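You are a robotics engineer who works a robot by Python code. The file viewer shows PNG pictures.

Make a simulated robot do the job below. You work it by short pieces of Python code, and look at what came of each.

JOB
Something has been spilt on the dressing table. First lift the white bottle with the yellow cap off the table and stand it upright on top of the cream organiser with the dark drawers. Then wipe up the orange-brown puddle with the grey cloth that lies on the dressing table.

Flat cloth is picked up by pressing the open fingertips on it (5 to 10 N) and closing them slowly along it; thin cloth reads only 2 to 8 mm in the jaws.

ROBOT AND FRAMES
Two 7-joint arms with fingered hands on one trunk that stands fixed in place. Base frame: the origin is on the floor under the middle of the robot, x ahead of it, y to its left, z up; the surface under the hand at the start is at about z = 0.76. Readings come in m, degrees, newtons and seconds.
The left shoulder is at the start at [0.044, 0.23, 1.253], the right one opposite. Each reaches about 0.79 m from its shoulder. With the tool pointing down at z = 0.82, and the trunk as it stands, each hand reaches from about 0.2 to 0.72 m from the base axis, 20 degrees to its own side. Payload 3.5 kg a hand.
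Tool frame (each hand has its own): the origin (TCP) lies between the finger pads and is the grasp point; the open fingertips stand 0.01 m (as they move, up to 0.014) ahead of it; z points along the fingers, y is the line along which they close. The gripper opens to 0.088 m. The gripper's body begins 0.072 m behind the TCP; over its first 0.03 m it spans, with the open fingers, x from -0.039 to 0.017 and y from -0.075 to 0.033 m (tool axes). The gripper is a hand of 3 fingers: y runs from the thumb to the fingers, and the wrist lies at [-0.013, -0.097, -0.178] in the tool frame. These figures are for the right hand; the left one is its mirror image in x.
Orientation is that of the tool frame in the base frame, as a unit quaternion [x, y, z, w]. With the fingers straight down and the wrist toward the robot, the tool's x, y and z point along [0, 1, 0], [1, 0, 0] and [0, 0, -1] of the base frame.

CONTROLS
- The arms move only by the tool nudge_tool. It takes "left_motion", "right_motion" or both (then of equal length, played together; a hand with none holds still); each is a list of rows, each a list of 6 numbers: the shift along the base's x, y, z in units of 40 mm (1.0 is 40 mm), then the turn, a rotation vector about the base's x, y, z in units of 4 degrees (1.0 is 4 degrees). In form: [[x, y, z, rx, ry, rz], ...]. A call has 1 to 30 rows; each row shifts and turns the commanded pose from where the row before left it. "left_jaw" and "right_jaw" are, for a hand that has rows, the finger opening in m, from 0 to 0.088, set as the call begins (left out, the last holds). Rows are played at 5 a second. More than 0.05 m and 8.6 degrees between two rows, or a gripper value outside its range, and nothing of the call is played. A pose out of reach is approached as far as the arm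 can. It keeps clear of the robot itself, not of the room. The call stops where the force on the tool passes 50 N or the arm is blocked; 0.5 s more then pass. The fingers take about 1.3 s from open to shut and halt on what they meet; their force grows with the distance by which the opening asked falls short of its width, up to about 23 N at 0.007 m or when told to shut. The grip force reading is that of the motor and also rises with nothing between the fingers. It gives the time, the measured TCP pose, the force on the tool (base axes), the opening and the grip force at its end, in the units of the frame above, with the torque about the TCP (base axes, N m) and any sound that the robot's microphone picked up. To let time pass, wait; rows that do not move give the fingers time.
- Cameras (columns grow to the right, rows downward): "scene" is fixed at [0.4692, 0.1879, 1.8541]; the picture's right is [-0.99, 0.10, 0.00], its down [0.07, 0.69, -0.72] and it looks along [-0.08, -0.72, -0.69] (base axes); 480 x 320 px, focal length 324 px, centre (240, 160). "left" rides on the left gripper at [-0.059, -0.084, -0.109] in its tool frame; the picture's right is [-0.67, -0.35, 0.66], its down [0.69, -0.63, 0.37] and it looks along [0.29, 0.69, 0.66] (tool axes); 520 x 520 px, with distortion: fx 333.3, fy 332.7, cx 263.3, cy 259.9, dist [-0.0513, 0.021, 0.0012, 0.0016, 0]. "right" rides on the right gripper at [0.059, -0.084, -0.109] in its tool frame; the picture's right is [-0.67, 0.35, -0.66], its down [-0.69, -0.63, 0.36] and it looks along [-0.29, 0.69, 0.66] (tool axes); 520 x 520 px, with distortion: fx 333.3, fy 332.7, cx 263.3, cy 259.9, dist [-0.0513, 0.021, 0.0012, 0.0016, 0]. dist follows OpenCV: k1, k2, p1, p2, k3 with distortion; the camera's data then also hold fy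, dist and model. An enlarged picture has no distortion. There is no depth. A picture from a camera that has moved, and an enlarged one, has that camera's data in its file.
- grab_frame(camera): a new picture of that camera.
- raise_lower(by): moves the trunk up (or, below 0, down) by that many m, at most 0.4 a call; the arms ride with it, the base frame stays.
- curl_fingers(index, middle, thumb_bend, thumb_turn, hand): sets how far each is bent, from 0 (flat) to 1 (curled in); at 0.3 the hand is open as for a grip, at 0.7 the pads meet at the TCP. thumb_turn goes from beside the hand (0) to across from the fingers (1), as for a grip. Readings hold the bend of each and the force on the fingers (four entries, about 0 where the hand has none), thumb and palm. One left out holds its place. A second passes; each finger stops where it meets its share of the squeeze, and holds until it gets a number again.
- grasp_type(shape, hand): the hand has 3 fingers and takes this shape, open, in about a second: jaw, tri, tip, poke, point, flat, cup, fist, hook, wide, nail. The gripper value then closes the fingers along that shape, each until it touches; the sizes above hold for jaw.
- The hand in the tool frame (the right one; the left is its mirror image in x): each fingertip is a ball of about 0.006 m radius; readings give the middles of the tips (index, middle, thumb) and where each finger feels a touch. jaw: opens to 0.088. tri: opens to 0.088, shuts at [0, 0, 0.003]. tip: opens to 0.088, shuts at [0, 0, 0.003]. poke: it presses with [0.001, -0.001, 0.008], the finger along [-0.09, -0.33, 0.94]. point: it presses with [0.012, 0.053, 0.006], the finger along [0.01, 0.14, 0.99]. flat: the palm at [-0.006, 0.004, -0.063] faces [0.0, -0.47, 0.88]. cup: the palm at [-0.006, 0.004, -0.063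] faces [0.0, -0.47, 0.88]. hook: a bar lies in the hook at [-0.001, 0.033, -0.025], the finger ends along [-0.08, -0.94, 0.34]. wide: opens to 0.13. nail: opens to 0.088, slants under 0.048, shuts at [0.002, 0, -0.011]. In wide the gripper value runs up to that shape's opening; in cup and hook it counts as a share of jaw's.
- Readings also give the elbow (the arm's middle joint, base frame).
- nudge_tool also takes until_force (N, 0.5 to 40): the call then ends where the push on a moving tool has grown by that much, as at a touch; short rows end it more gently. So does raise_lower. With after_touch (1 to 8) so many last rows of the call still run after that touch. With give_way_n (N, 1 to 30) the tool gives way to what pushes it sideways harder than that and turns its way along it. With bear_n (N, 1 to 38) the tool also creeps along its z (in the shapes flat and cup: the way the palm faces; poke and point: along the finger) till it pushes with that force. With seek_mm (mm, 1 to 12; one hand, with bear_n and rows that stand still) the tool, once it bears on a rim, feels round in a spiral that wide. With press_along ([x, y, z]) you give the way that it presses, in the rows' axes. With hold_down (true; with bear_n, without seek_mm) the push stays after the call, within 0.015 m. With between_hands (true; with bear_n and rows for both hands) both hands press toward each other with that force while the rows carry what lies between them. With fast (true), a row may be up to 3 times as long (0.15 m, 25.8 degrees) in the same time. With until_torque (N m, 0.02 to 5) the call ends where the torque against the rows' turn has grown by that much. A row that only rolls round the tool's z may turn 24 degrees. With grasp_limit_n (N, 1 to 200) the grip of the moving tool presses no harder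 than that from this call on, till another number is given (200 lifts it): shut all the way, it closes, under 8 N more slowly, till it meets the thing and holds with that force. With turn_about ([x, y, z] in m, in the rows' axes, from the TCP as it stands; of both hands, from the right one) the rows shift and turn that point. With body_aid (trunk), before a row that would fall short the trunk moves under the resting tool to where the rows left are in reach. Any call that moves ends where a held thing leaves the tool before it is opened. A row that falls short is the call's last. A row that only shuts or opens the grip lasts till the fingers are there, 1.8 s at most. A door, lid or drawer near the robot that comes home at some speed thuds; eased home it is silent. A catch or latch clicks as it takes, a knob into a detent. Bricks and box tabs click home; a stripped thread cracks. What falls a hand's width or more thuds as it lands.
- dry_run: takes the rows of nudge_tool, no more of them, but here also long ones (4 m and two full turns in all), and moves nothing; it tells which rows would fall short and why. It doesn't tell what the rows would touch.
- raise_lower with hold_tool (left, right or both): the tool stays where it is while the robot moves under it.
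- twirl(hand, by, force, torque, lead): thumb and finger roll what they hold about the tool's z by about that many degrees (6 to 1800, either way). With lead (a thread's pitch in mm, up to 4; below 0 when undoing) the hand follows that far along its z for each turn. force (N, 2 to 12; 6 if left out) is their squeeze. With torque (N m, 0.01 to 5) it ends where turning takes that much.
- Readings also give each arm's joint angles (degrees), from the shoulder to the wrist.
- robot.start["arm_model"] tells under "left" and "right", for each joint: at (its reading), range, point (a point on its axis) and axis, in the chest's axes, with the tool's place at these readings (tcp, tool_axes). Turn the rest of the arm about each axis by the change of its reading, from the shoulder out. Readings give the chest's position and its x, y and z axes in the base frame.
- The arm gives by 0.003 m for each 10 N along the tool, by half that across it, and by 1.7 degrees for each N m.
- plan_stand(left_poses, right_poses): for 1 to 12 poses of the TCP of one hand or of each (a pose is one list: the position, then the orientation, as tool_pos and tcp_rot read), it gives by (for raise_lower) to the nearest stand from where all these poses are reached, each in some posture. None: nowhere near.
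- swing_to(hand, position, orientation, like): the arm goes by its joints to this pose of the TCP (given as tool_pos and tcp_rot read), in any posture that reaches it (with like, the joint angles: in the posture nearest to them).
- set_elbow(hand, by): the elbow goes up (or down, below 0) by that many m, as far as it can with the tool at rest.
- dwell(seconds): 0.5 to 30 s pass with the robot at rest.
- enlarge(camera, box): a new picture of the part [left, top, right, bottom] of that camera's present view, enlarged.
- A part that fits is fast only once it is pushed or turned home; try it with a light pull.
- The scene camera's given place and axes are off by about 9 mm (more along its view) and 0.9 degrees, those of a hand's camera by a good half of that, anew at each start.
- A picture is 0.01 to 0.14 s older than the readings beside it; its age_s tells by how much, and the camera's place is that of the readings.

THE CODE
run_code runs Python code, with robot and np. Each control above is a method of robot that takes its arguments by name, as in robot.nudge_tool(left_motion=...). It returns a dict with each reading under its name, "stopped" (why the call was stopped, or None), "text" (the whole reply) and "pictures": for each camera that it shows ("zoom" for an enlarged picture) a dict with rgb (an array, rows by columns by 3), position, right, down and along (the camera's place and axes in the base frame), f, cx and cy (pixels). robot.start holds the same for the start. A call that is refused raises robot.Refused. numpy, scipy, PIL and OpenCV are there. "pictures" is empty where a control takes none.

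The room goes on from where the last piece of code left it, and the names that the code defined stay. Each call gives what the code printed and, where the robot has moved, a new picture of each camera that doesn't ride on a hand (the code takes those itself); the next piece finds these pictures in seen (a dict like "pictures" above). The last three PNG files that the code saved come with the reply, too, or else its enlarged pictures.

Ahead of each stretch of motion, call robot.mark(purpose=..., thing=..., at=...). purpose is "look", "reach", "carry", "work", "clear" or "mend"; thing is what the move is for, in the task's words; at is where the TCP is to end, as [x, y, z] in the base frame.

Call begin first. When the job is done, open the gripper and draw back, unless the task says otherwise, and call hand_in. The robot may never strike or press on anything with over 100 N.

Request:
begin()

```text
The code runs in /workdir/runs/start0.
time: 0.0
left_tool_pos: [0.4053, -0.0042, 1.401]
left_tcp_rot: [0.707, 0.707, -0.001, -0.001]
left_ft_force: [0.0, 0.7, -0.2]
left_ft_torque: [0.03, 0.03, -0.02]
left_width: 0.0877
left_grasp_force: 0.0
left_shape: jaw
left_bend: [0.3, 0.3, 0.3, 0.97]
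left_finger forces: [0.0, 0.0, 0.0, 0.0, 0.0, 0.1]
left_fingertips: [[-0.0054, 0.0489, 0.002], [0.0087, 0.0497, 0.0027], [-0.0005, -0.0495, 0.0007]]
left_joint angles: [144.1, 44.9, -83.1, 84.4, -110.6, 112.6, -146.0]
left_elbow: [0.221, 0.2714, 1.4958]
right_tool_pos: [0.2952, -0.3786, 1.4199]
right_tcp_rot: [0.708, 0.707, 0.002, -0.001]
right_ft_force: [0.4, -0.8, 0.0]
right_ft_torque: [0.0, -0.01, 0.0]
right_width: 0.0871
right_grasp_force: 0.0
right_shape: jaw
right_bend: [0.3, 0.3, 0.3, 0.97]
right_finger forces: [0.0, 0.0, 0.0, 0.0, 0.1, 0.0]
right_fingertips: [[0.0049, 0.0493, 0.0016], [-0.0083, 0.05, 0.0027], [0.0008, -0.0505, 0.0006]]
right_joint angles: [22.5, 118.9, 38.3, 95.4, 163.1, -130.0, 75.0]
right_elbow: [0.0405, -0.4944, 1.3811]
trunk travel left (down, up): [-0.297, 0.158]
chest position: [-0.0091, -0.0028, 1.2203]
chest axes: [[0.9976, -0.0003, -0.069], [0.0004, 1.0, 0.0014], [0.069, -0.0014, 0.9976]]
at 0 s; pictures: scene
```

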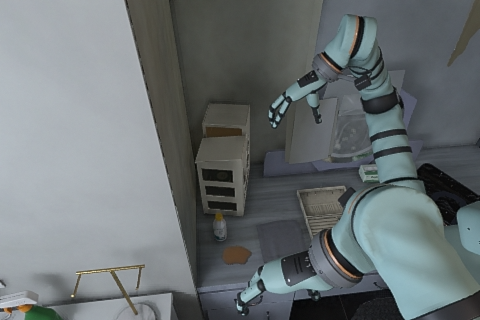

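```python
import numpy as np, cv2
from PIL import Image
print(robot.start.keys())
print(robot.start['text'])
print(robot.start['arm_model'])
def save(p,name):
    Image.fromarray(np.asarray(p['rgb']).astype(np.uint8)).save(name)
def info(p): return {k:(np.round(v,4).tolist() if k!='model' else v) for k,v in p.items() if k!='rgb'}
s0=robot.grab_frame(camera='scene')['pictures']['scene']
print(info(s0))
l0=robot.grab_frame(camera='left')['pictures']['left']
r0=robot.grab_frame(camera='right')['pictures']['right']
print(info(l0));print(info(r0))
z=robot.enlarge(camera='scene',box=[170,90,350,300])['pictures']['zoom']
print(info(z),z['rgb'].shape)
save(l0,'l0.png');save(r0,'r0.png');save(z,'z0.png')
```

```text
dict_keys(['stopped', 'text', 'time', 'left_tool_pos', 'left_tcp_rot', 'left_ft_force', 'left_ft_torque', 'left_width', 'left_grasp_force', 'left_shape', 'left_bend', 'left_finger forces', 'left_fingertips', 'left_joint angles', 'left_elbow', 'right_tool_pos', 'right_tcp_rot', 'right_ft_force', 'right_ft_torque', 'right_width', 'right_grasp_force', 'right_shape', 'right_bend', 'right_finger forces', 'right_fingertips', 'right_joint angles', 'right_elbow', 'trunk travel left (down, up)', 'chest position', 'chest axes', 'pictures', 'arm_model'])
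time: 0.0
left_tool_pos: [0.4053, -0.0042, 1.401]
left_tcp_rot: [0.707, 0.707, -0.001, -0.001]
left_ft_force: [0.0, 0.7, -0.2]
left_ft_torque: [0.03, 0.03, -0.02]
left_width: 0.0877
left_grasp_force: 0.0
left_shape: jaw
left_bend: [0.3, 0.3, 0.3, 0.97]
left_finger forces: [0.0, 0.0, 0.0, 0.0, 0.0, 0.1]
left_fingertips: [[-0.0054, 0.0489, 0.002], [0.0087, 0.0497, 0.0027], [-0.0005, -0.0495, 0.0007]]
left_joint angles: [144.1, 44.9, -83.1, 84.4, -110.6, 112.6, -146.0]
left_elbow: [0.221, 0.2714, 1.4958]
right_tool_pos: [0.2952, -0.3786, 1.4199]
right_tcp_rot: [0.708, 0.707, 0.002, -0.001]
right_ft_force: [0.4, -0.8, 0.0]
right_ft_torque: [0.0, -0.01, 0.0]
right_width: 0.0871
right_grasp_force: 0.0
right_shape: jaw
right_bend: [0.3, 0.3, 0.3, 0.97]
right_finger forces: [0.0, 0.0, 0.0, 0.0, 0.1, 0.0]
right_fingertips: [[0.0049, 0.0493, 0.0016], [-0.0083, 0.05, 0.0027], [0.0008, -0.0505, 0.0006]]
right_joint angles: [22.5, 118.9, 38.3, 95.4, 163.1, -130.0, 75.0]
right_elbow: [0.0405, -0.4944, 1.3811]
trunk travel left (down, up): [-0.297, 0.158]
chest position: [-0.0091, -0.0028, 1.2203]
chest axes: [[0.9976, -0.0003, -0.069], [0.0004, 1.0, 0.0014], [0.069, -0.0014, 0.9976]]
{'left': {'at': [144.09, 44.89, -83.07, 84.39, -110.64, 112.62, -146.01], 'range': [[-66.0, 170.0], [-23.0, 147.0], [-147.0, 147.0], [2.0, 144.0], [-164.0, 164.0], [-164.0, 164.0], [-172.0, 172.0]], 'point': [[0.0382, 0.1747, 0.0009], [0.0498, 0.2315, 0.0352], [0.0966, 0.2526, 0.1096], [0.2108, 0.2737, 0.2878], [0.2456, 0.1969, 0.3335], [0.2888, 0.0135, 0.3814], [0.3249, 0.0134, 0.3399]], 'axis': [[0.0003, -0.9558, -0.2942], [-0.8108, -0.1725, 0.5594], [-0.5181, -0.2333, -0.8229], [0.8377, 0.0558, -0.5433], [-0.2225, 0.9434, -0.2462], [0.0372, 0.7199, 0.6931], [-0.6558, 0.0018, 0.7549]], 'slides': [False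, False, False, False, False, False, False], 'tcp': [0.3978, 0.0004, 0.2108], 'tool_axes': [[-0.0003, 1.0, -0.0027], [0.9976, 0.0005, 0.0694], [0.0694, -0.0027, -0.9976]]}, 'right': {'at': [22.46, 118.91, 38.33, 95.42, 163.1, -129.97, 74.98], 'range': [[-66.0, 170.0], [-23.0, 147.0], [-147.0, 147.0], [2.0, 144.0], [-164.0, 164.0], [-164.0, 164.0], [-172.0, 172.0]], 'point': [[0.0382, -0.1713, 0.0013], [0.0458, -0.2382, 0.0029], [0.0387, -0.3177, 0.0453], [0.0364, -0.4922, 0.167], [0.0809, -0.4746, 0.2502], [0.1775, -0.3857, 0.3935], [0.2136, -0.3858, 0.352]], 'axis': [[-0.0005, -0.9549, 0.2969], [-0.9236, -0.1133, -0.3662], [-0.0783, -0.8793, 0.4698], [-0.8672, 0.2926, 0.403], [0.497, 0.4572, 0.7376], [0.9591, -0.2251, 0.1714], [0.6559, -0.0017, -0.7548]], 'slides': [False, False, False, False, False, False, False], 'tcp': [0.2866, -0.3734, 0.2229], 'tool_axes': [[0.001, 1.0, -0.0015], [0.9976, -0.0009, 0.0696], [0.0696, -0.0015, -0.9976]]}}
{'position': [0.4692, 0.1879, 1.8541], 'right': [-0.9946, 0.1037, 0.0], 'down': [0.0714, 0.6851, -0.7249], 'along': [-0.0752, -0.721, -0.6888], 'f': 323.7, 'cx': 240.0, 'cy': 160.0, 'age_s': 0.098}
{'position': [0.3225, -0.063, 1.5112], 'right': [-0.3496, -0.6705, -0.6544], 'down': [-0.631, 0.6848, -0.3646], 'along': [0.6925, 0.2855, -0.6625], 'f': 333.3, 'cx': 263.3, 'cy': 259.9, 'fy': 332.7, 'dist': [-0.0513, 0.021, 0.0012, 0.0016, 0.0], 'model': 'radial', 'age_s': 0.114}
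{'position': [0.2113, -0.32, 1.5307], 'right': [0.3475, -0.6712, 0.6548], 'down': [-0.6311, -0.6839, -0.366], 'along': [0.6935, -0.2861, -0.6613], 'f': 333.3, 'cx': 263.3, 'cy': 259.9, 'fy': 332.7, 'dist': [-0.0513, 0.021, 0.0012, 0.0016, 0.0], 'model': 'radial', 'age_s': 0.097}
{'position': [0.4692, 0.1879, 1.8541], 'right': [-0.9946, 0.1037, 0.0], 'down': [0.0714, 0.6851, -0.7249], 'along': [-0.0752, -0.721, -0.6888], 'f': 493.3, 'cx': 209.5, 'cy': 106.7, 'age_s': 0.098} (320, 480, 3)
at 0 s; pictures: l0.png, r0.png, z0.png
```

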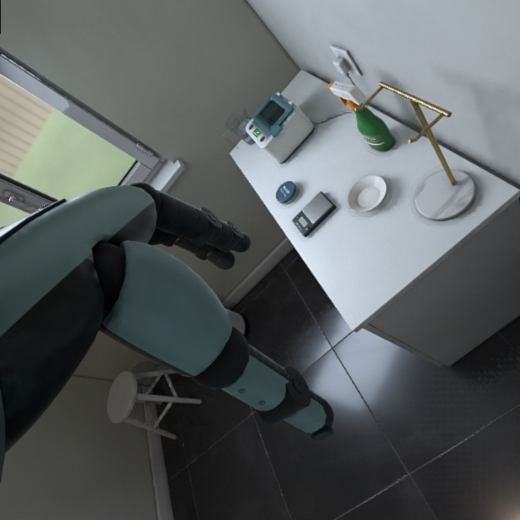

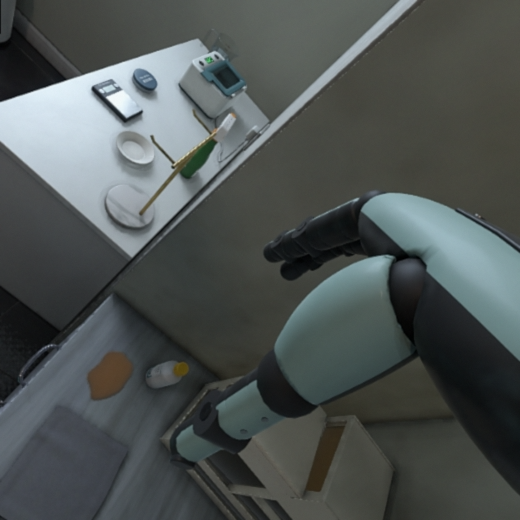

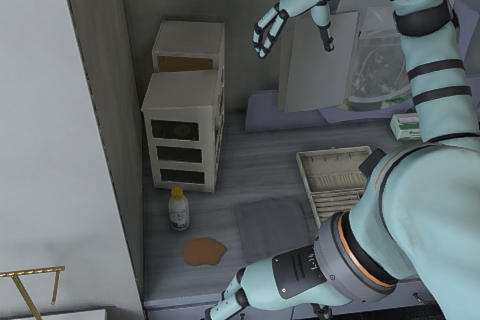

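```python
za=robot.enlarge(camera='scene',box=[185,195,305,275])['pictures']['zoom']
zb=robot.enlarge(camera='scene',box=[170,95,290,225])['pictures']['zoom']
zc=robot.enlarge(camera='right',box=[0,300,220,520])['pictures']['zoom']
for p in (za,zb,zc): print(info(p),p['rgb'].shape)
def save(p,name,s=1):
    im=Image.fromarray(np.asarray(p['rgb']).astype(np.uint8))
    if s!=1: im=im.resize((int(im.width*s),int(im.height*s)),Image.BICUBIC)
    im.save(name)
save(za,'za.png',2);save(zb,'zb.png',2);save(zc,'zc.png',2)
```

```text
{'position': [0.4692, 0.1879, 1.8541], 'right': [-0.9946, 0.1037, 0.0], 'down': [0.0714, 0.6851, -0.7249], 'along': [-0.0752, -0.721, -0.6888], 'f': 1294.9, 'cx': 220.0, 'cy': -140.0, 'age_s': 0.098} (320, 480, 3)
{'position': [0.4692, 0.1879, 1.8541], 'right': [-0.9946, 0.1037, 0.0], 'down': [0.0714, 0.6851, -0.7249], 'along': [-0.0752, -0.721, -0.6888], 'f': 796.9, 'cx': 264.6, 'cy': 160.0, 'age_s': 0.098} (320, 480, 3)
{'position': [0.2113, -0.32, 1.5307], 'right': [0.3475, -0.6712, 0.6548], 'down': [-0.6311, -0.6839, -0.366], 'along': [0.6935, -0.2861, -0.6613], 'f': 756.1, 'cx': 618.4, 'cy': -90.4, 'age_s': 0.097} (520, 520, 3)
at 0 s; pictures: za.png, zb.png, zc.png
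```

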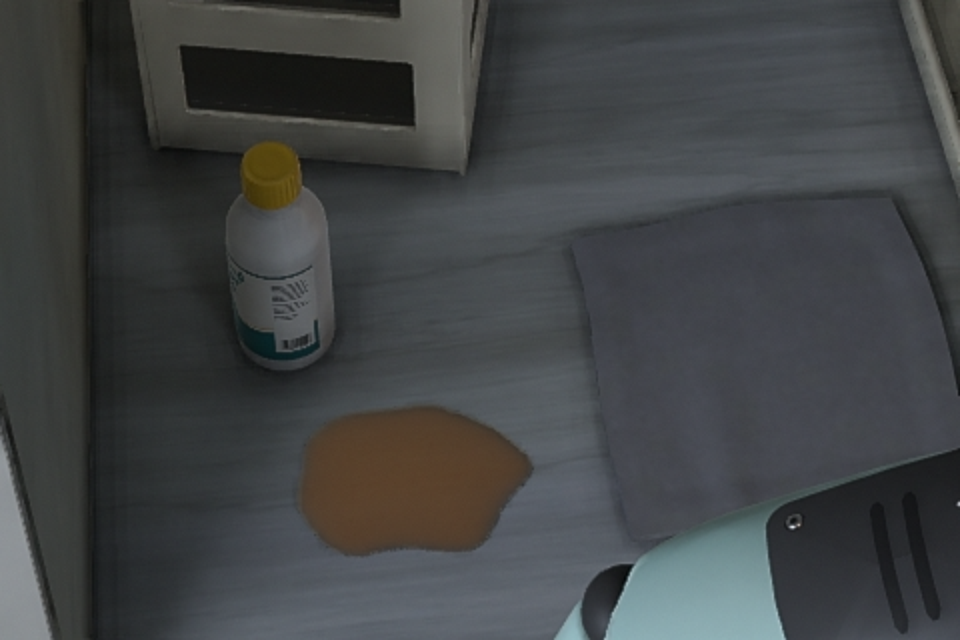

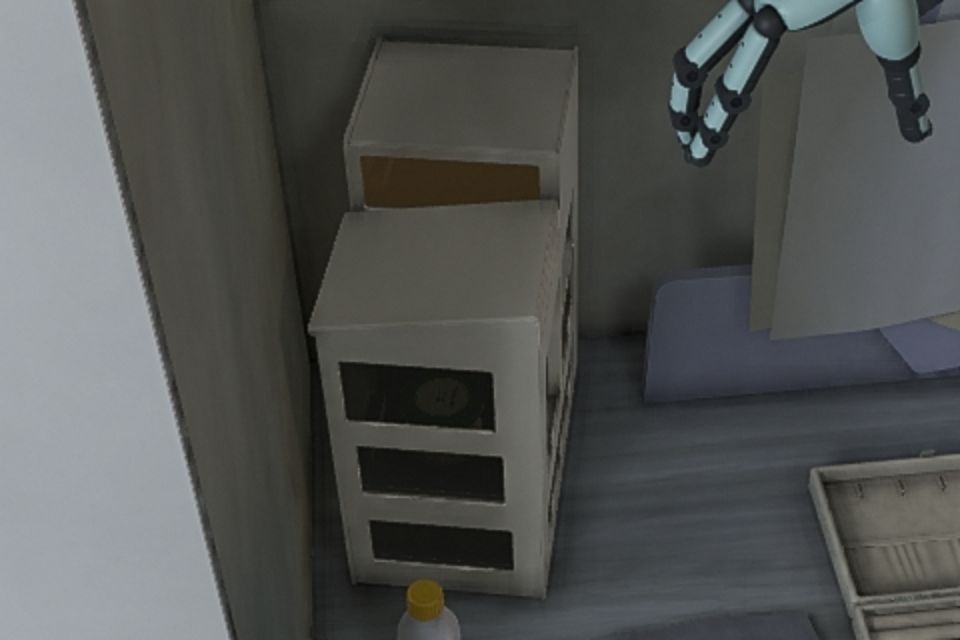

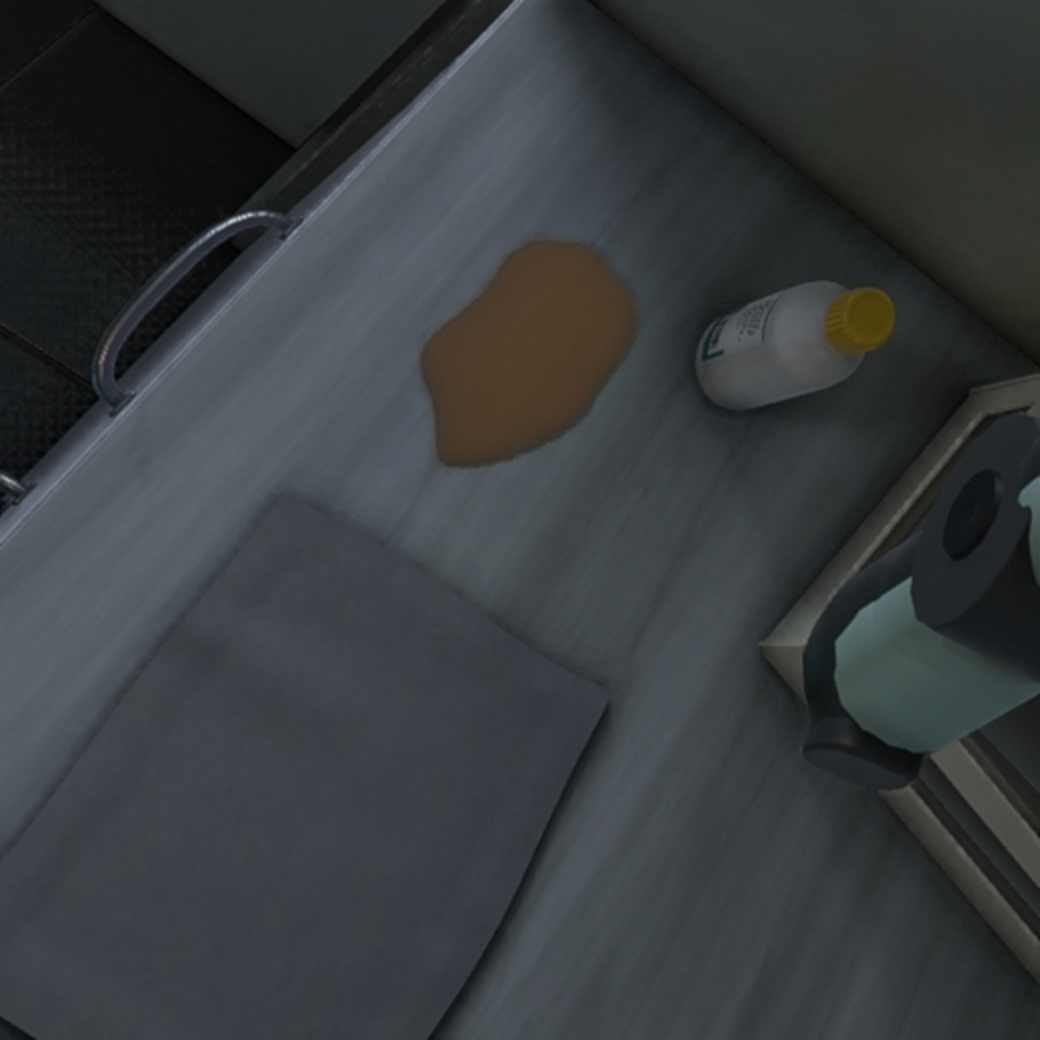

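```python
def ray(p,u,v,s=1):
    u=(u+0.5)/s-0.5 if s!=1 else u; v=(v+0.5)/s-0.5 if s!=1 else v
    if 'dist' in p and p.get('dist') is not None and np.any(p['dist']):
        K=np.array([[p['f'],0,p['cx']],[0,p.get('fy',p['f']),p['cy']],[0,0,1]])
        x,y=cv2.undistortPoints(np.array([[[u,v]]],float),K,np.array(p['dist'],float))[0,0]
    else:
        x=(u-p['cx'])/p['f']; y=(v-p['cy'])/p['f']
    d=np.array(p['along'])+x*np.array(p['right'])+y*np.array(p['down'])
    return np.array(p['position'],float),d/np.linalg.norm(d)
def tri(*rs):
    A=np.zeros((3,3));b=np.zeros(3)
    for o,d in rs:
        M=np.eye(3)-np.outer(d,d);A+=M;b+=M@o
    X=np.linalg.solve(A,b)
    return X,[float(np.linalg.norm(np.cross(X-o,d))) for o,d in rs]
def onz(r,z):
    o,d=r;return o+d*(z-o[2])/d[2]
def proj(p,X):
    v=np.array(X)-np.array(p['position'])
    c=np.array([v@np.array(p['right']),v@np.array(p['down']),v@np.array(p['along'])])
    if 'dist' in p and np.any(p['dist']):
        K=np.array([[p['f'],0,p['cx']],[0,p.get('fy',p['f']),p['cy']],[0,0,1]])
        return cv2.projectPoints(c.reshape(1,1,3),np.zeros(3),np.zeros(3),K,np.array(p['dist'],float))[0][0,0]
    return np.array([p['cx']+p['f']*c[0]/c[2],p['cy']+p['f']*c[1]/c[2]])
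np.set_printoptions(precision=4,suppress=True)
for n,a,c in [('cap',(271,160),(867,316)),('org',(464,173),(760,648)),('clothA',(573,243),(609,688)),('clothB',(630,538),(280,493)),('tip',(533,466),(445,463)),('pud2',(350,555),(535,240))]:
    X,e=tri(ray(za,*a,2),ray(zc,*c,2));print(n,X,e, onz(ray(za,*a,2),0.76),onz(ray(zc,*c,2),0.76))
zd=robot.enlarge(camera='right',box=[180,340,420,520])['pictures']['zoom']
print(info(zd),zd['rgb'].shape)
save(zd,'zd.png',2)
ze=robot.enlarge(camera='scene',box=[185,95,265,175])['pictures']['zoom']
save(ze,'ze.png',2)
```

```text
cap [ 0.4771 -0.548   0.8897] [0.009282871675617676, 0.009282871675617544] [ 0.4719 -0.6363  0.76  ] [ 0.5397 -0.6033  0.76  ]
org [ 0.3785 -0.6419  0.7419] [0.011647460285899393, 0.011647460285899386] [ 0.3729 -0.6176  0.76  ] [ 0.3831 -0.6438  0.76  ]
clothA [ 0.3296 -0.5837  0.7525] [0.011523355192160425, 0.011523355192160481] [ 0.3229 -0.5687  0.76  ] [ 0.3372 -0.5895  0.76  ]
clothB [ 0.3252 -0.4192  0.7458] [0.009753051770493832, 0.009753051770493813] [ 0.3196 -0.4049  0.76  ] [ 0.3311 -0.4231  0.76  ]
tip [ 0.3664 -0.465   0.7435] [0.012145668408308032, 0.012145668408308021] [ 0.3593 -0.4461  0.76  ] [ 0.3727 -0.4697  0.76  ]
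pud2 [ 0.4596 -0.4295  0.7482] [0.016307635516521722, 0.01630763551652182] [ 0.4485 -0.4098  0.76  ] [ 0.4689 -0.4388  0.76  ]
{'position': [0.2113, -0.32, 1.5307], 'right': [0.3475, -0.6712, 0.6548], 'down': [-0.6311, -0.6839, -0.366], 'along': [0.6935, -0.2861, -0.6613], 'f': 704.2, 'cx': 181.2, 'cy': -58.3, 'age_s': 0.097} (520, 520, 3)
at 0 s; pictures: zd.png, ze.png
```

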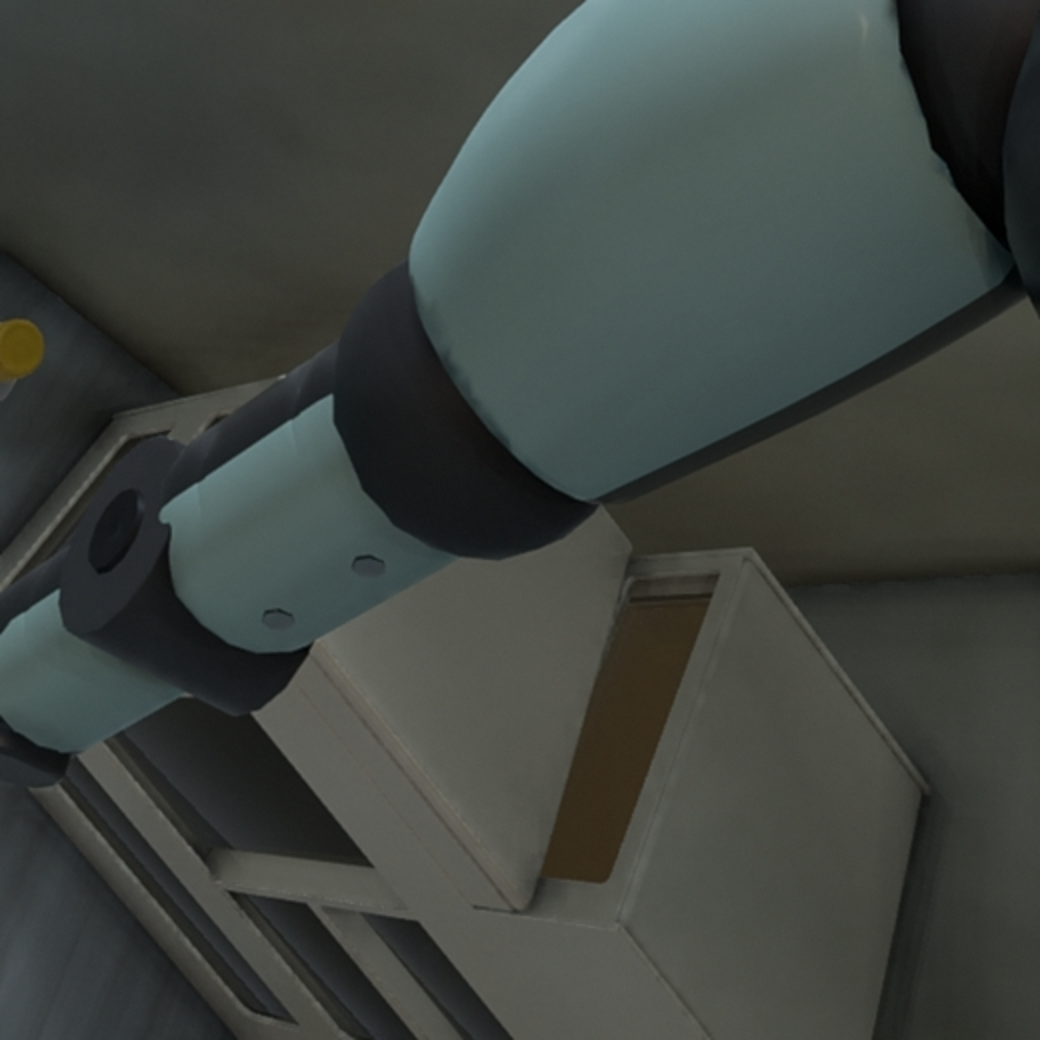

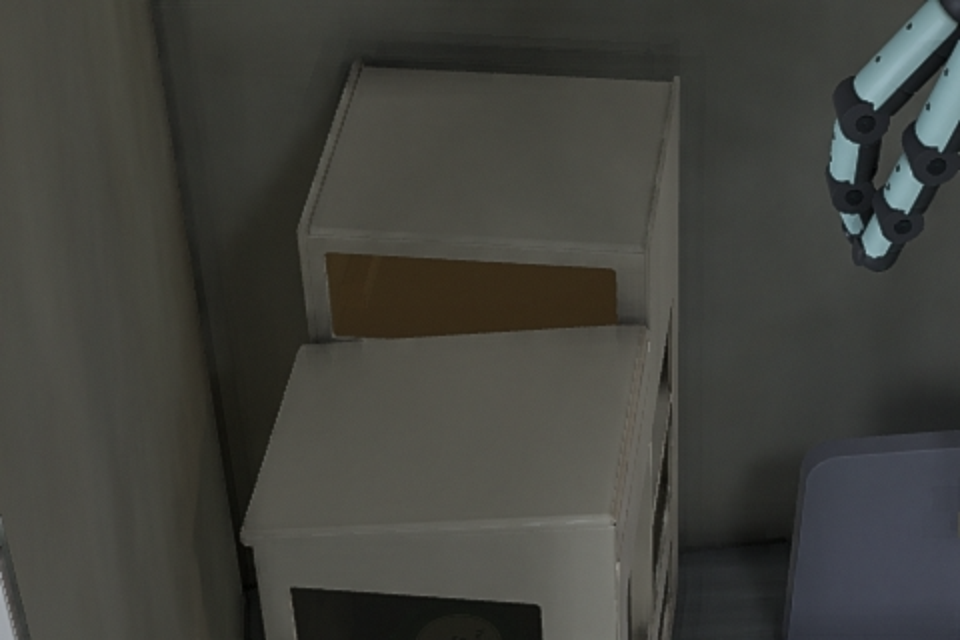

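```python
for n,a,c in [('topNR',(645,248),(620,925)),('topNL',(300,233),(750,550)),('topFL',(358,62),(928,790)),('lidFR',(645,327),(525,900)),('lidNR',(615,520),(312,648)),('lidFL',(302,346),(632,550))]:
    X,e=tri(ray(ze,*a,2),ray(zd,*c,2));print(n,X,np.round(e,4))
from scipy.spatial.transform import Rotation as Rot
st=robot.start
for h in ('left','right'):
    R=Rot.from_quat(st[h+'_tcp_rot']).as_matrix()
    for t in st[h+'_fingertips']:
        X=np.array(st[h+'_tool_pos'])+R@np.array(t); print(h,X,proj(s0,X))
zf=robot.enlarge(camera='scene',box=[255,75,345,135])['pictures']['zoom']
zg=robot.enlarge(camera='scene',box=[225,255,335,320])['pictures']['zoom']
def draw(p,pts,name,s=2,col=(255,0,0)):
    im=cv2.resize(np.asarray(p['rgb']).astype(np.uint8),None,fx=s,fy=s,interpolation=cv2.INTER_CUBIC)
    for X in pts:
        u=(proj(p,X)+0.5)*s-0.5
        if np.all(np.abs(u)<1e4): cv2.circle(im,(int(round(u[0])),int(round(u[1]))),3,col,-1)
    Image.fromarray(im).save(name)
tips={h:[np.array(st[h+'_tool_pos'])+Rot.from_quat(st[h+'_tcp_rot']).apply(t) for t in st[h+'_fingertips']] for h in ('left','right')}
draw(zf,tips['right'],'zf.png');draw(zg,tips['left'],'zg.png');draw(r0,tips['right'],'r0d.png')
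```

```text
topNR [ 0.3515 -0.7614  1.1286] [0.0075 0.0075]
topNL [ 0.5093 -0.7982  1.1244] [0.0094 0.0094]
topFL [ 0.4757 -0.9301  1.1304] [0.0098 0.0098]
lidFR [ 0.3524 -0.7564  1.0866] [0.0083 0.0083]
lidNR [ 0.3806 -0.6377  1.075 ] [0.0079 0.0079]
lidFL [ 0.5148 -0.802   1.0538] [0.01 0.01]
left [ 0.4542 -0.0096  1.3989] [236.0655 297.1183]
left [0.455  0.0045 1.3982] [236.4635 307.5039]
left [ 0.3558 -0.0047  1.4004] [305.3328 292.902 ]
right [ 0.3445 -0.3738  1.4184] [269.8001 124.7271]
right [ 0.3452 -0.387   1.4172] [268.4636 121.584 ]
right [ 0.2447 -0.3777  1.4192] [313.5821 120.5323]
at 0 s; pictures: zf.png, zg.png, r0d.png
```

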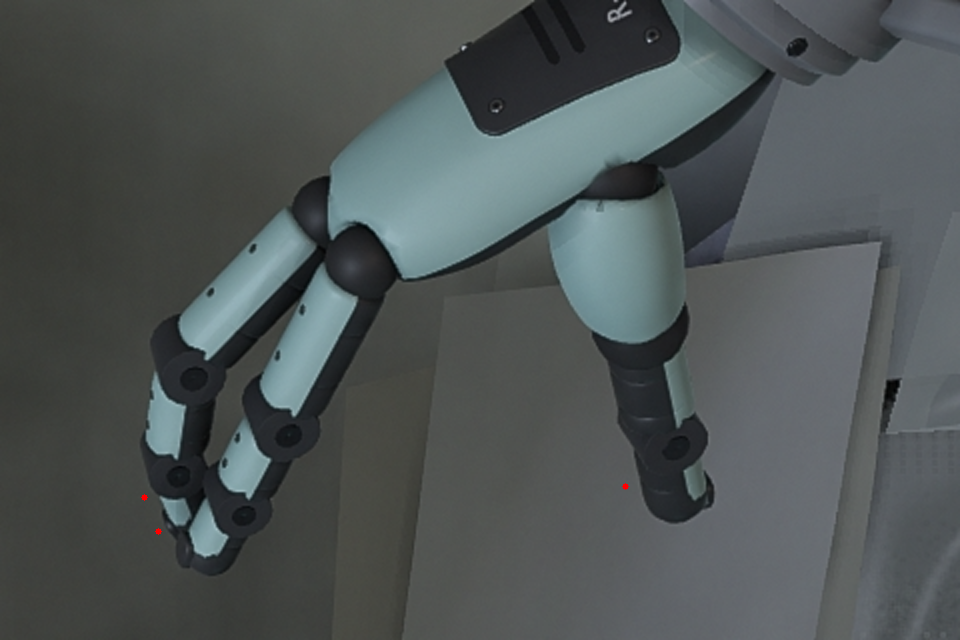

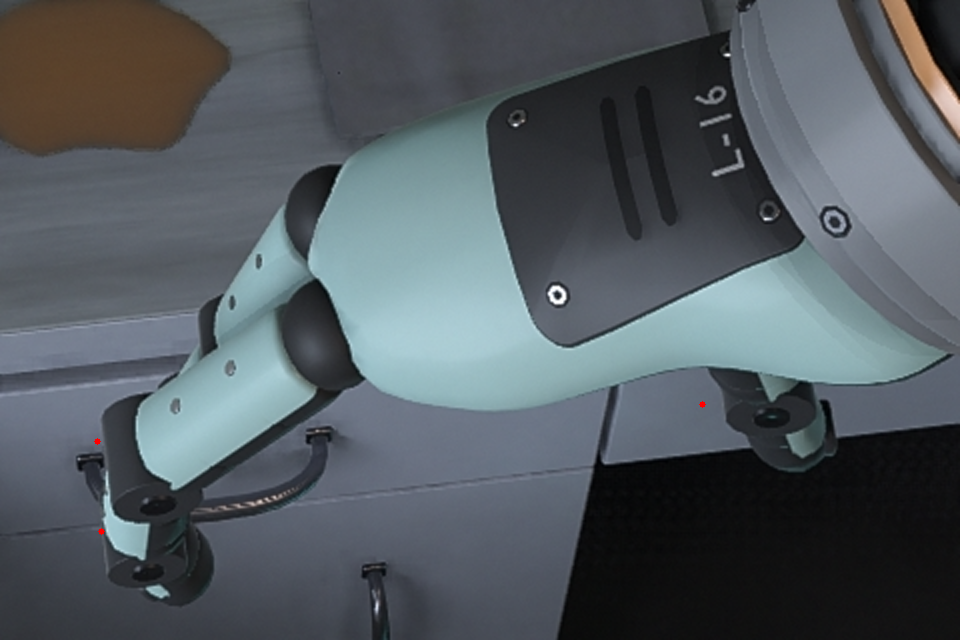

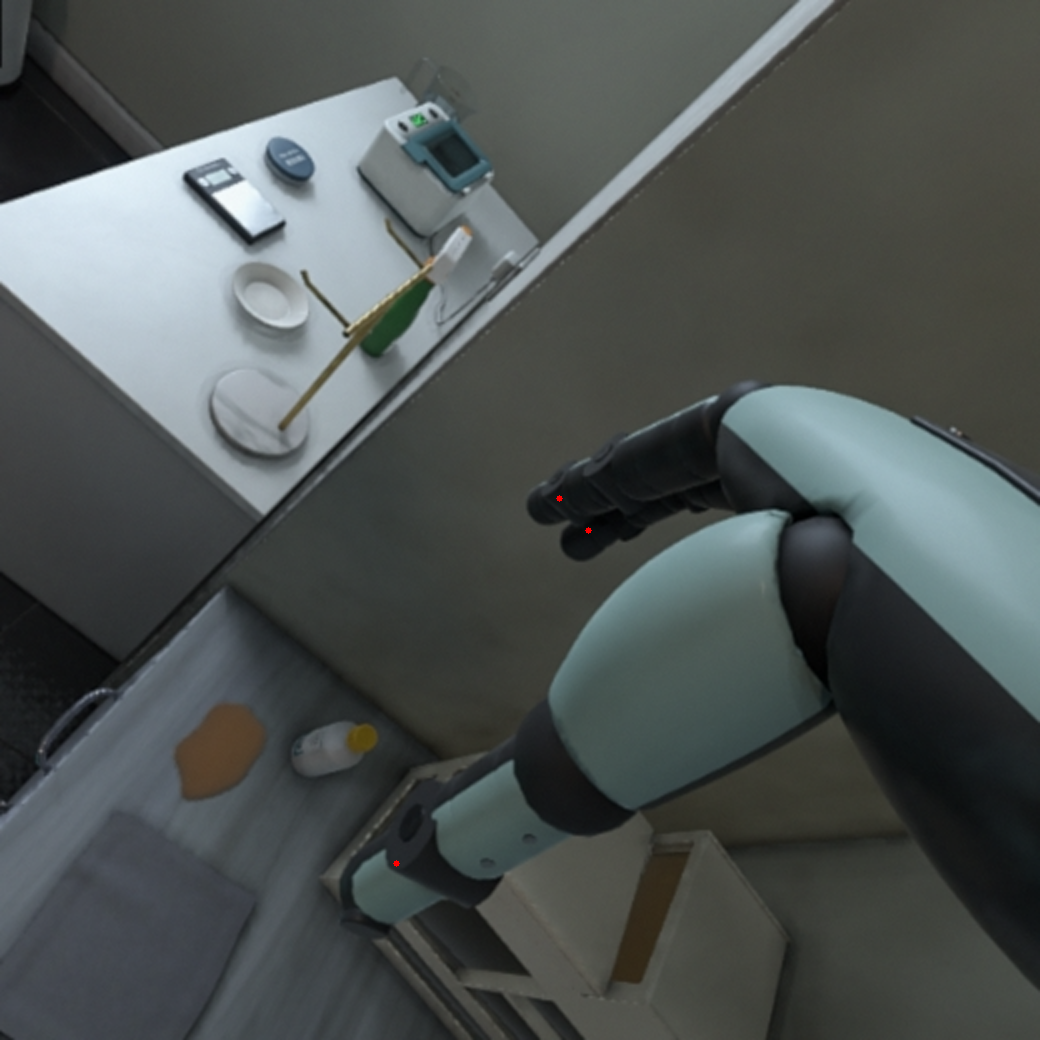

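```python
zh=robot.enlarge(camera='scene',box=[50,250,170,320])['pictures']['zoom']
zi=robot.enlarge(camera='right',box=[80,60,260,240])['pictures']['zoom']
zj=robot.enlarge(camera='left',box=[280,50,490,260])['pictures']['zoom']
save(zh,'zh.png',2);save(zi,'zi.png',2);save(zj,'zj.png',2)
```

```text
at 0 s; pictures: zh.png, zi.png, zj.png
```

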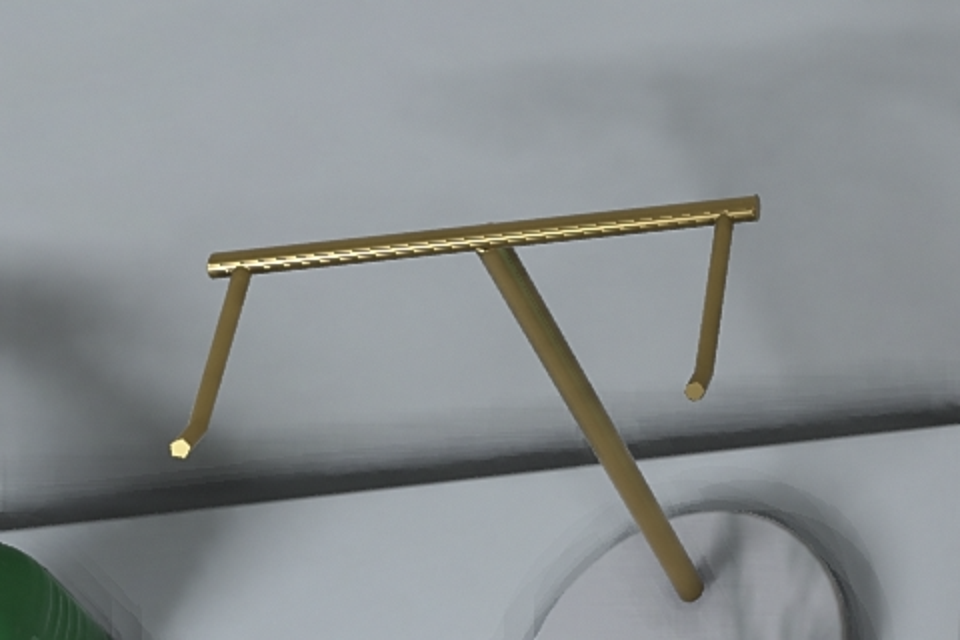

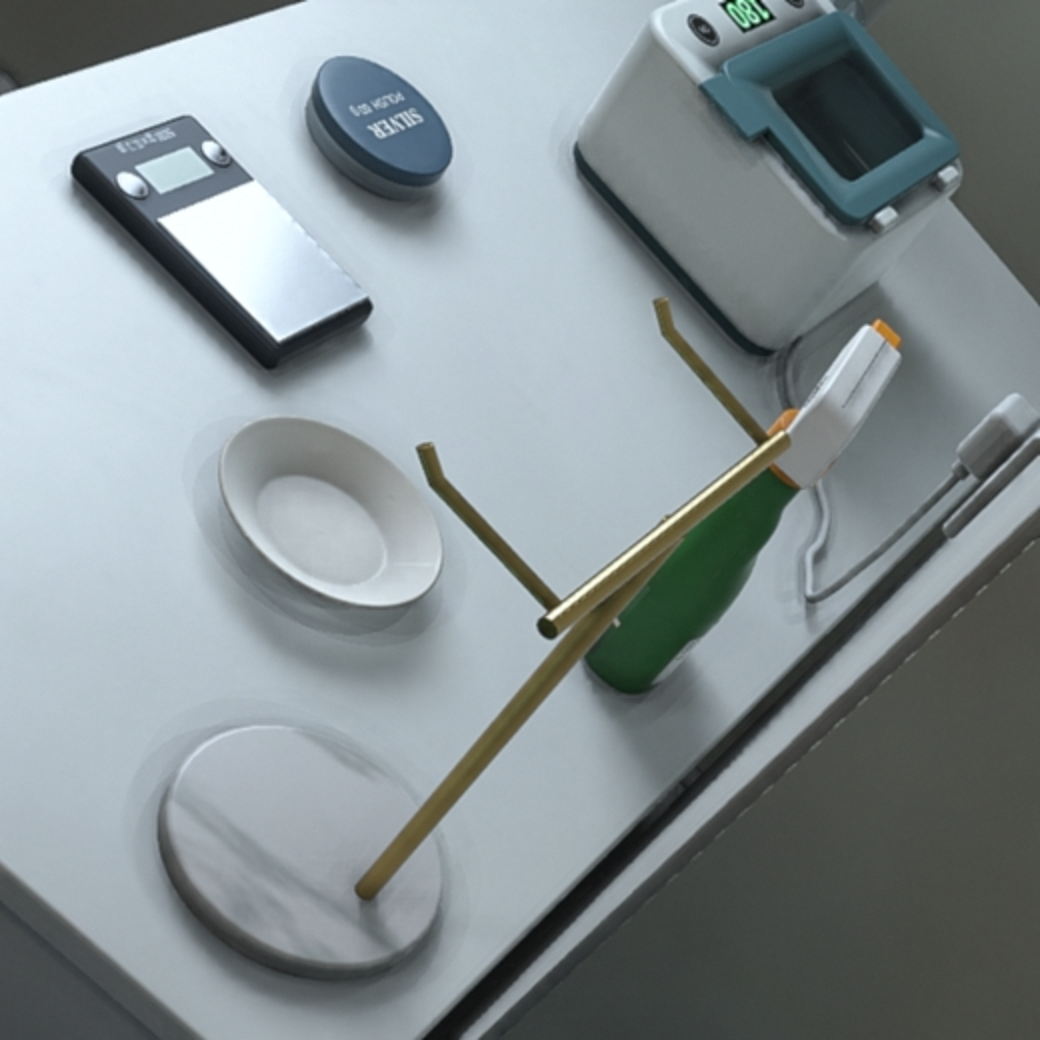

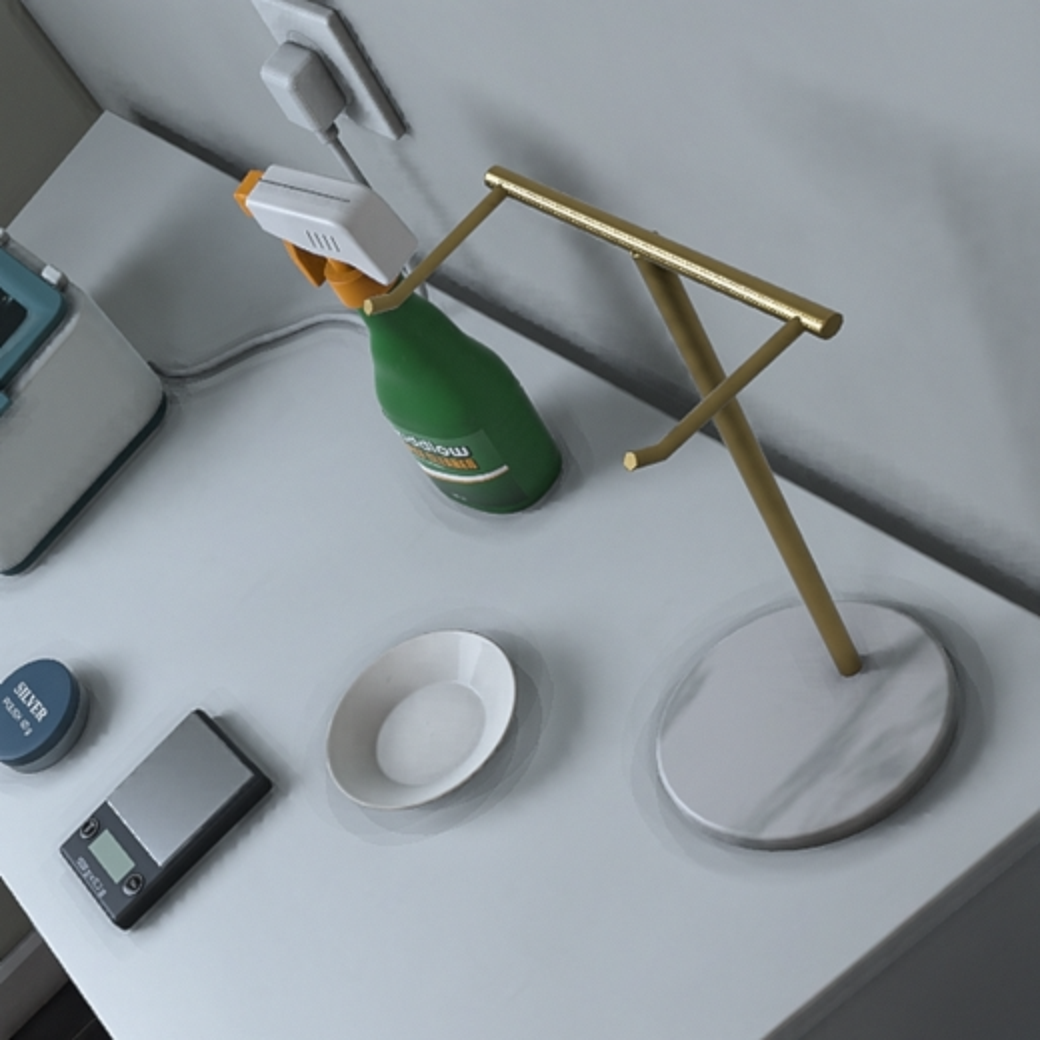

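```python
from scipy.optimize import least_squares
def camR(p): 
    M=np.array([p['right'],p['down'],p['along']],float).T
    U,_,Vt=np.linalg.svd(M);return U@Vt
def corr(p,c):
    q=dict(p);R=camR(p)
    q['position']=np.array(p['position'])+R@c[:3]
    R2=R@Rot.from_rotvec(c[3:]).as_matrix()
    q['right'],q['down'],q['along']=R2.T
    return q
OBS={}
def ob(name,cam,p,u,v,s=2,sig=0.0012):
    OBS.setdefault(name,[]).append((cam,p,u,v,s,sig))
for n,a,c in [('cap',(271,160),(867,316)),('org',(464,173),(760,648)),('clothA',(573,243),(609,688)),('tip',(533,466),(445,463)),('orgL',(152,148),(972,392))]:
    ob(n,'scene',za,*a,sig=0.002 if n in('tip','orgL') else 0.0012);ob(n,'right',zc,*c,sig=0.003 if n in('tip','orgL') else 0.0015)
ob('clothB','scene',zg,338,140);ob('clothB','right',zc,280,493,sig=0.003)
ob('h1','scene',zg,318,432);ob('h1','right',zc,120,405,sig=0.003)
ob('h2','scene',zg,88,460);ob('h2','right',zc,292,229,sig=0.003)
for n,a,c in [('topNR',(645,248),(620,925)),('topNL',(300,233),(750,550)),('topFL',(358,62),(928,790)),('lidNR',(615,520),(312,648)),('lidFL',(302,346),(632,550))]:
    ob(n,'scene',ze,*a,sig=0.002);ob(n,'right',zd,*c,sig=0.003)
for n,a,b,c in [('g1',(180,448),(661,302),(369,307)),('g2',(695,391),(425,447),(630,461)),('g3',(757,207),(547,628),(832,324)),('g4',(210,266),(786,438),(491,177)),('g5',(691,592),(366,891),(850,667))]:
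    ob(n,'scene',zh,*a);ob(n,'right',zi,*b,sig=0.0015);ob(n,'left',zj,*c,sig=0.0015)
for n,b,c in [('sc1',(158,219),(160,866)),('sc2',(253,181),(106,802)),('sc3',(278,341),(253,773)),('sc4',(368,296),(195,713))]:
    ob(n,'right',zi,*b,sig=0.0015);ob(n,'left',zj,*c,sig=0.0015)
FIX={}
FIX['rt']=tips['right'][2];ob('rt','scene',zf,672,492,sig=0.003)
FIX['ri']=tips['right'][0];ob('ri','scene',zf,212,548,sig=0.003);ob('ri','right',r0,547,504,sig=0.008)
FIX['rm']=tips['right'][1];ob('rm','right',r0,580,541,sig=0.008)
FIX['lt']=tips['left'][2];ob('lt','scene',zg,785,435,sig=0.005)
FIX['lm']=tips['left'][1];ob('lm','scene',zg,177,567,sig=0.004)
FIX['li']=tips['left'][0];ob('li','left',l0,241,243,s=1,sig=0.01);ob('lm','left',l0,226,260,s=1,sig=0.01)
TABLE=['org','orgL','tip']
def BA(ztab=(0.76,0.005),verbose=True):
    cams=['scene','right','left']
    names=[n for n in OBS if n not in FIX and len(OBS[n])>1]
    X0=[tri(*[ray(o[1],o[2],o[3],o[4]) for o in OBS[n]])[0] for n in names]
    loc={}
    for n in OBS:
        for i,o in enumerate(OBS[n]):
            R=camR(o[1]); d=R.T@ray(o[1],o[2],o[3],o[4])[1]; loc[n,i]=(R,d,np.array(o[1]['position'],float))
    def res(x,det=False):
        C={c:x[6*i:6*i+6] for i,c in enumerate(cams)}; zt=x[18]
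        CR={c:Rot.from_rotvec(C[c][3:]).as_matrix() for c in cams}
        P={n:x[19+3*i:22+3*i] for i,n in enumerate(names)};P.update(FIX)
        r=[];dd={}
        for n in P:
            for i,o in enumerate(OBS[n]):
                R,d,pos=loc[n,i];c=C[o[0]]
                v=CR[o[0]].T@(R.T@(P[n]-pos)-c[:3]);v/=np.linalg.norm(v)
                e=np.cross(v,d)/o[5];r+=list(e);dd[n,i,o[0]]=round(float(np.linalg.norm(e)),1)
        for c in cams:
            k=1 if c=='scene' else 0.55
            r+=list(C[c][:3]/(np.array([0.006,0.006,0.01])*k))+list(C[c][3:]/(0.01*k))
        r.append((zt-ztab[0])/ztab[1])
        for n in TABLE: r.append((P[n][2]-zt)/0.002)
        return (C,P,zt,dd) if det else np.array(r)
    x=np.r_[np.zeros(18),0.76,np.ravel(X0)]
    s=least_squares(res,x,loss='soft_l1',x_scale=0.01)
    C,P,zt,dd=res(s.x,True)
    if verbose:
        print(C,zt);print({k:v for k,v in dd.items() if v>1.5})
        for n in names: print(n,P[n])
    return C,P,zt
C,P,zt=BA()
```

```text
{'scene': array([-0.004 ,  0.0014,  0.0034,  0.01  , -0.0099,  0.0181]), 'right': array([ 0.003 , -0.001 ,  0.003 ,  0.0088, -0.0021,  0.0085]), 'left': array([ 0.0016,  0.003 , -0.0063, -0.0019,  0.0134, -0.0014])} 0.758523831877512
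{}
cap [ 0.4889 -0.5478  0.8997]
org [ 0.3924 -0.6376  0.7584]
clothA [ 0.3444 -0.5799  0.7687]
tip [ 0.3811 -0.4636  0.7586]
orgL [ 0.5533 -0.674   0.7584]
clothB [ 0.3408 -0.4176  0.7604]
h1 [ 0.3566 -0.3517  0.6333]
h2 [ 0.4573 -0.3528  0.6302]
topNR [ 0.362  -0.7703  1.1257]
topNL [ 0.5209 -0.8074  1.1241]
topFL [ 0.4877 -0.9457  1.1262]
lidNR [ 0.3915 -0.6409  1.0773]
lidFL [ 0.5267 -0.8093  1.0546]
g1 [ 0.8465 -0.1997  1.0982]
g2 [ 0.6957 -0.199   1.0987]
g3 [ 0.6853 -0.2628  1.0907]
g4 [ 0.8566 -0.2631  1.0906]
g5 [ 0.7723 -0.2635  0.8123]
sc1 [0.9895 0.0349 0.8141]
sc2 [1.065  0.0359 0.8116]
sc3 [ 0.9848 -0.0415  0.8187]
sc4 [ 1.0579 -0.0417  0.8181]
at 0 s; pictures: none, as the robot has not moved
```

```python
S=lambda p:corr(p,C['scene']); Rr=lambda p:corr(p,C['right'])
for n,u in [('wall1',(90,100)),('wall2',(90,600)),('clothC',(893,197)),('clothD',(958,395)),('bottleFront',(288,371))]:
    print(n,onz(ray(S(za),*u,2),0.76))
for n,u in [('corner',(560,-15)),('w1',(600,10)),('w2',(1030,355)),('e1',(520,5)),('e2',(5,540))]:
    print(n,onz(ray(Rr(zc),*u,2),0.76))
print('edge',onz(ray(S(zg),0,333,2),0.76),onz(ray(S(zg),200,315,2),0.76))
def puddle(p,zt=0.76):
    im=cv2.GaussianBlur(np.asarray(p['rgb']).astype(np.float32),(3,3),0)
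    m=((im[...,0]>1.35*im[...,2])&(im[...,0]>1.2*im[...,1])&(im[...,0]>50)).astype(np.uint8)
    cs,_=cv2.findContours(m,cv2.RETR_EXTERNAL,cv2.CHAIN_APPROX_NONE)
    c=max(cs,key=cv2.contourArea)[:,0]
    return np.array([onz(ray(p,u,v),zt) for u,v in c[::4]])
pa=puddle(S(za));pb=puddle(Rr(zc))
for q in (pa,pb):print(q.min(0),q.max(0),q.mean(0),cv2.contourArea(q[:,:2].astype(np.float32)))
def cyl(c,r,z0,z1,n=24):
    a=np.linspace(0,2*np.pi,n,endpoint=False)
    return [np.array([c[0]+r*np.cos(t),c[1]+r*np.sin(t),z]) for z in (z0,z1) for t in a]
b=P['cap']
pts=cyl(b,0.0255,0.763,0.86)+cyl(b,0.0135,0.88,0.8997)
draw(S(za),pts,'a.png');draw(Rr(zc),pts,'b.png')
# top-down view
def ortho(p,z,name,x0=-0.1,x1=0.65,y0=-1.0,y1=-0.25,res=0.001,gain=1.6):
    xs=np.arange(x1,x0,-res);ys=np.arange(y0,y1,res)
    X,Y=np.meshgrid(xs,ys);V=np.stack([X,Y,np.full_like(X,z)],-1)-np.array(p['position'])
    c=V@camR(p)
    x=c[...,0]/c[...,2];y=c[...,1]/c[...,2]
    if 'dist' in p and np.any(p['dist']):
        k1,k2,p1,p2,k3=p['dist'];r2=x*x+y*y;f=1+k1*r2+k2*r2*r2
        x,y=x*f+2*p1*x*y+p2*(r2+2*x*x),y*f+p1*(r2+2*y*y)+2*p2*x*y
    im=cv2.remap(np.asarray(p['rgb']).astype(np.uint8),(p['cx']+p['f']*x).astype(np.float32),(p['cy']+p.get('fy',p['f'])*y).astype(np.float32),cv2.INTER_CUBIC)
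    im=np.clip(im.astype(float)*gain,0,255).astype(np.uint8)
    for gx in np.arange(np.ceil(x0*10)/10,x1,0.1):
        u=int(round((x1-gx)/res));cv2.line(im,(u,0),(u,12),(255,255,0),1);cv2.putText(im,'%.1f'%gx,(u-10,25),0,0.4,(255,255,0))
        for gy in np.arange(np.ceil(y0*10)/10,y1,0.1):
            v=int(round((gy-y0)/res));cv2.drawMarker(im,(u,v),(255,255,0),0,6);cv2.putText(im,'%.1f'%gy,(0,v+4),0,0.4,(255,255,0))
    Image.fromarray(im).save(name);return im
zk=robot.enlarge(camera='scene',box=[170,140,440,320])['pictures']['zoom']
_=ortho(S(zk),0.76,'o.png')
```

```text
wall1 [ 0.5859 -0.7086  0.76  ]
wall2 [ 0.5888 -0.4188  0.76  ]
clothC [ 0.1755 -0.5933  0.76  ]
clothD [ 0.1721 -0.4754  0.76  ]
bottleFront [ 0.4915 -0.528   0.76  ]
corner [ 0.5849 -0.3607  0.76  ]
w1 [ 0.588  -0.3841  0.76  ]
w2 [ 0.59   -0.6952  0.76  ]
e1 [ 0.5636 -0.3531  0.76  ]
e2 [ 0.2822 -0.3507  0.76  ]
edge [ 0.4892 -0.3506  0.76  ] [ 0.4086 -0.3485  0.76  ]
[ 0.3845 -0.4989  0.76  ] [ 0.4886 -0.4259  0.76  ] [ 0.4397 -0.4622  0.76  ] 0.0058369965220670395
[ 0.3842 -0.4981  0.76  ] [ 0.4882 -0.4266  0.76  ] [ 0.4368 -0.4623  0.76  ] 0.005652477594615846
at 0 s; pictures: a.png, b.png, o.png
```

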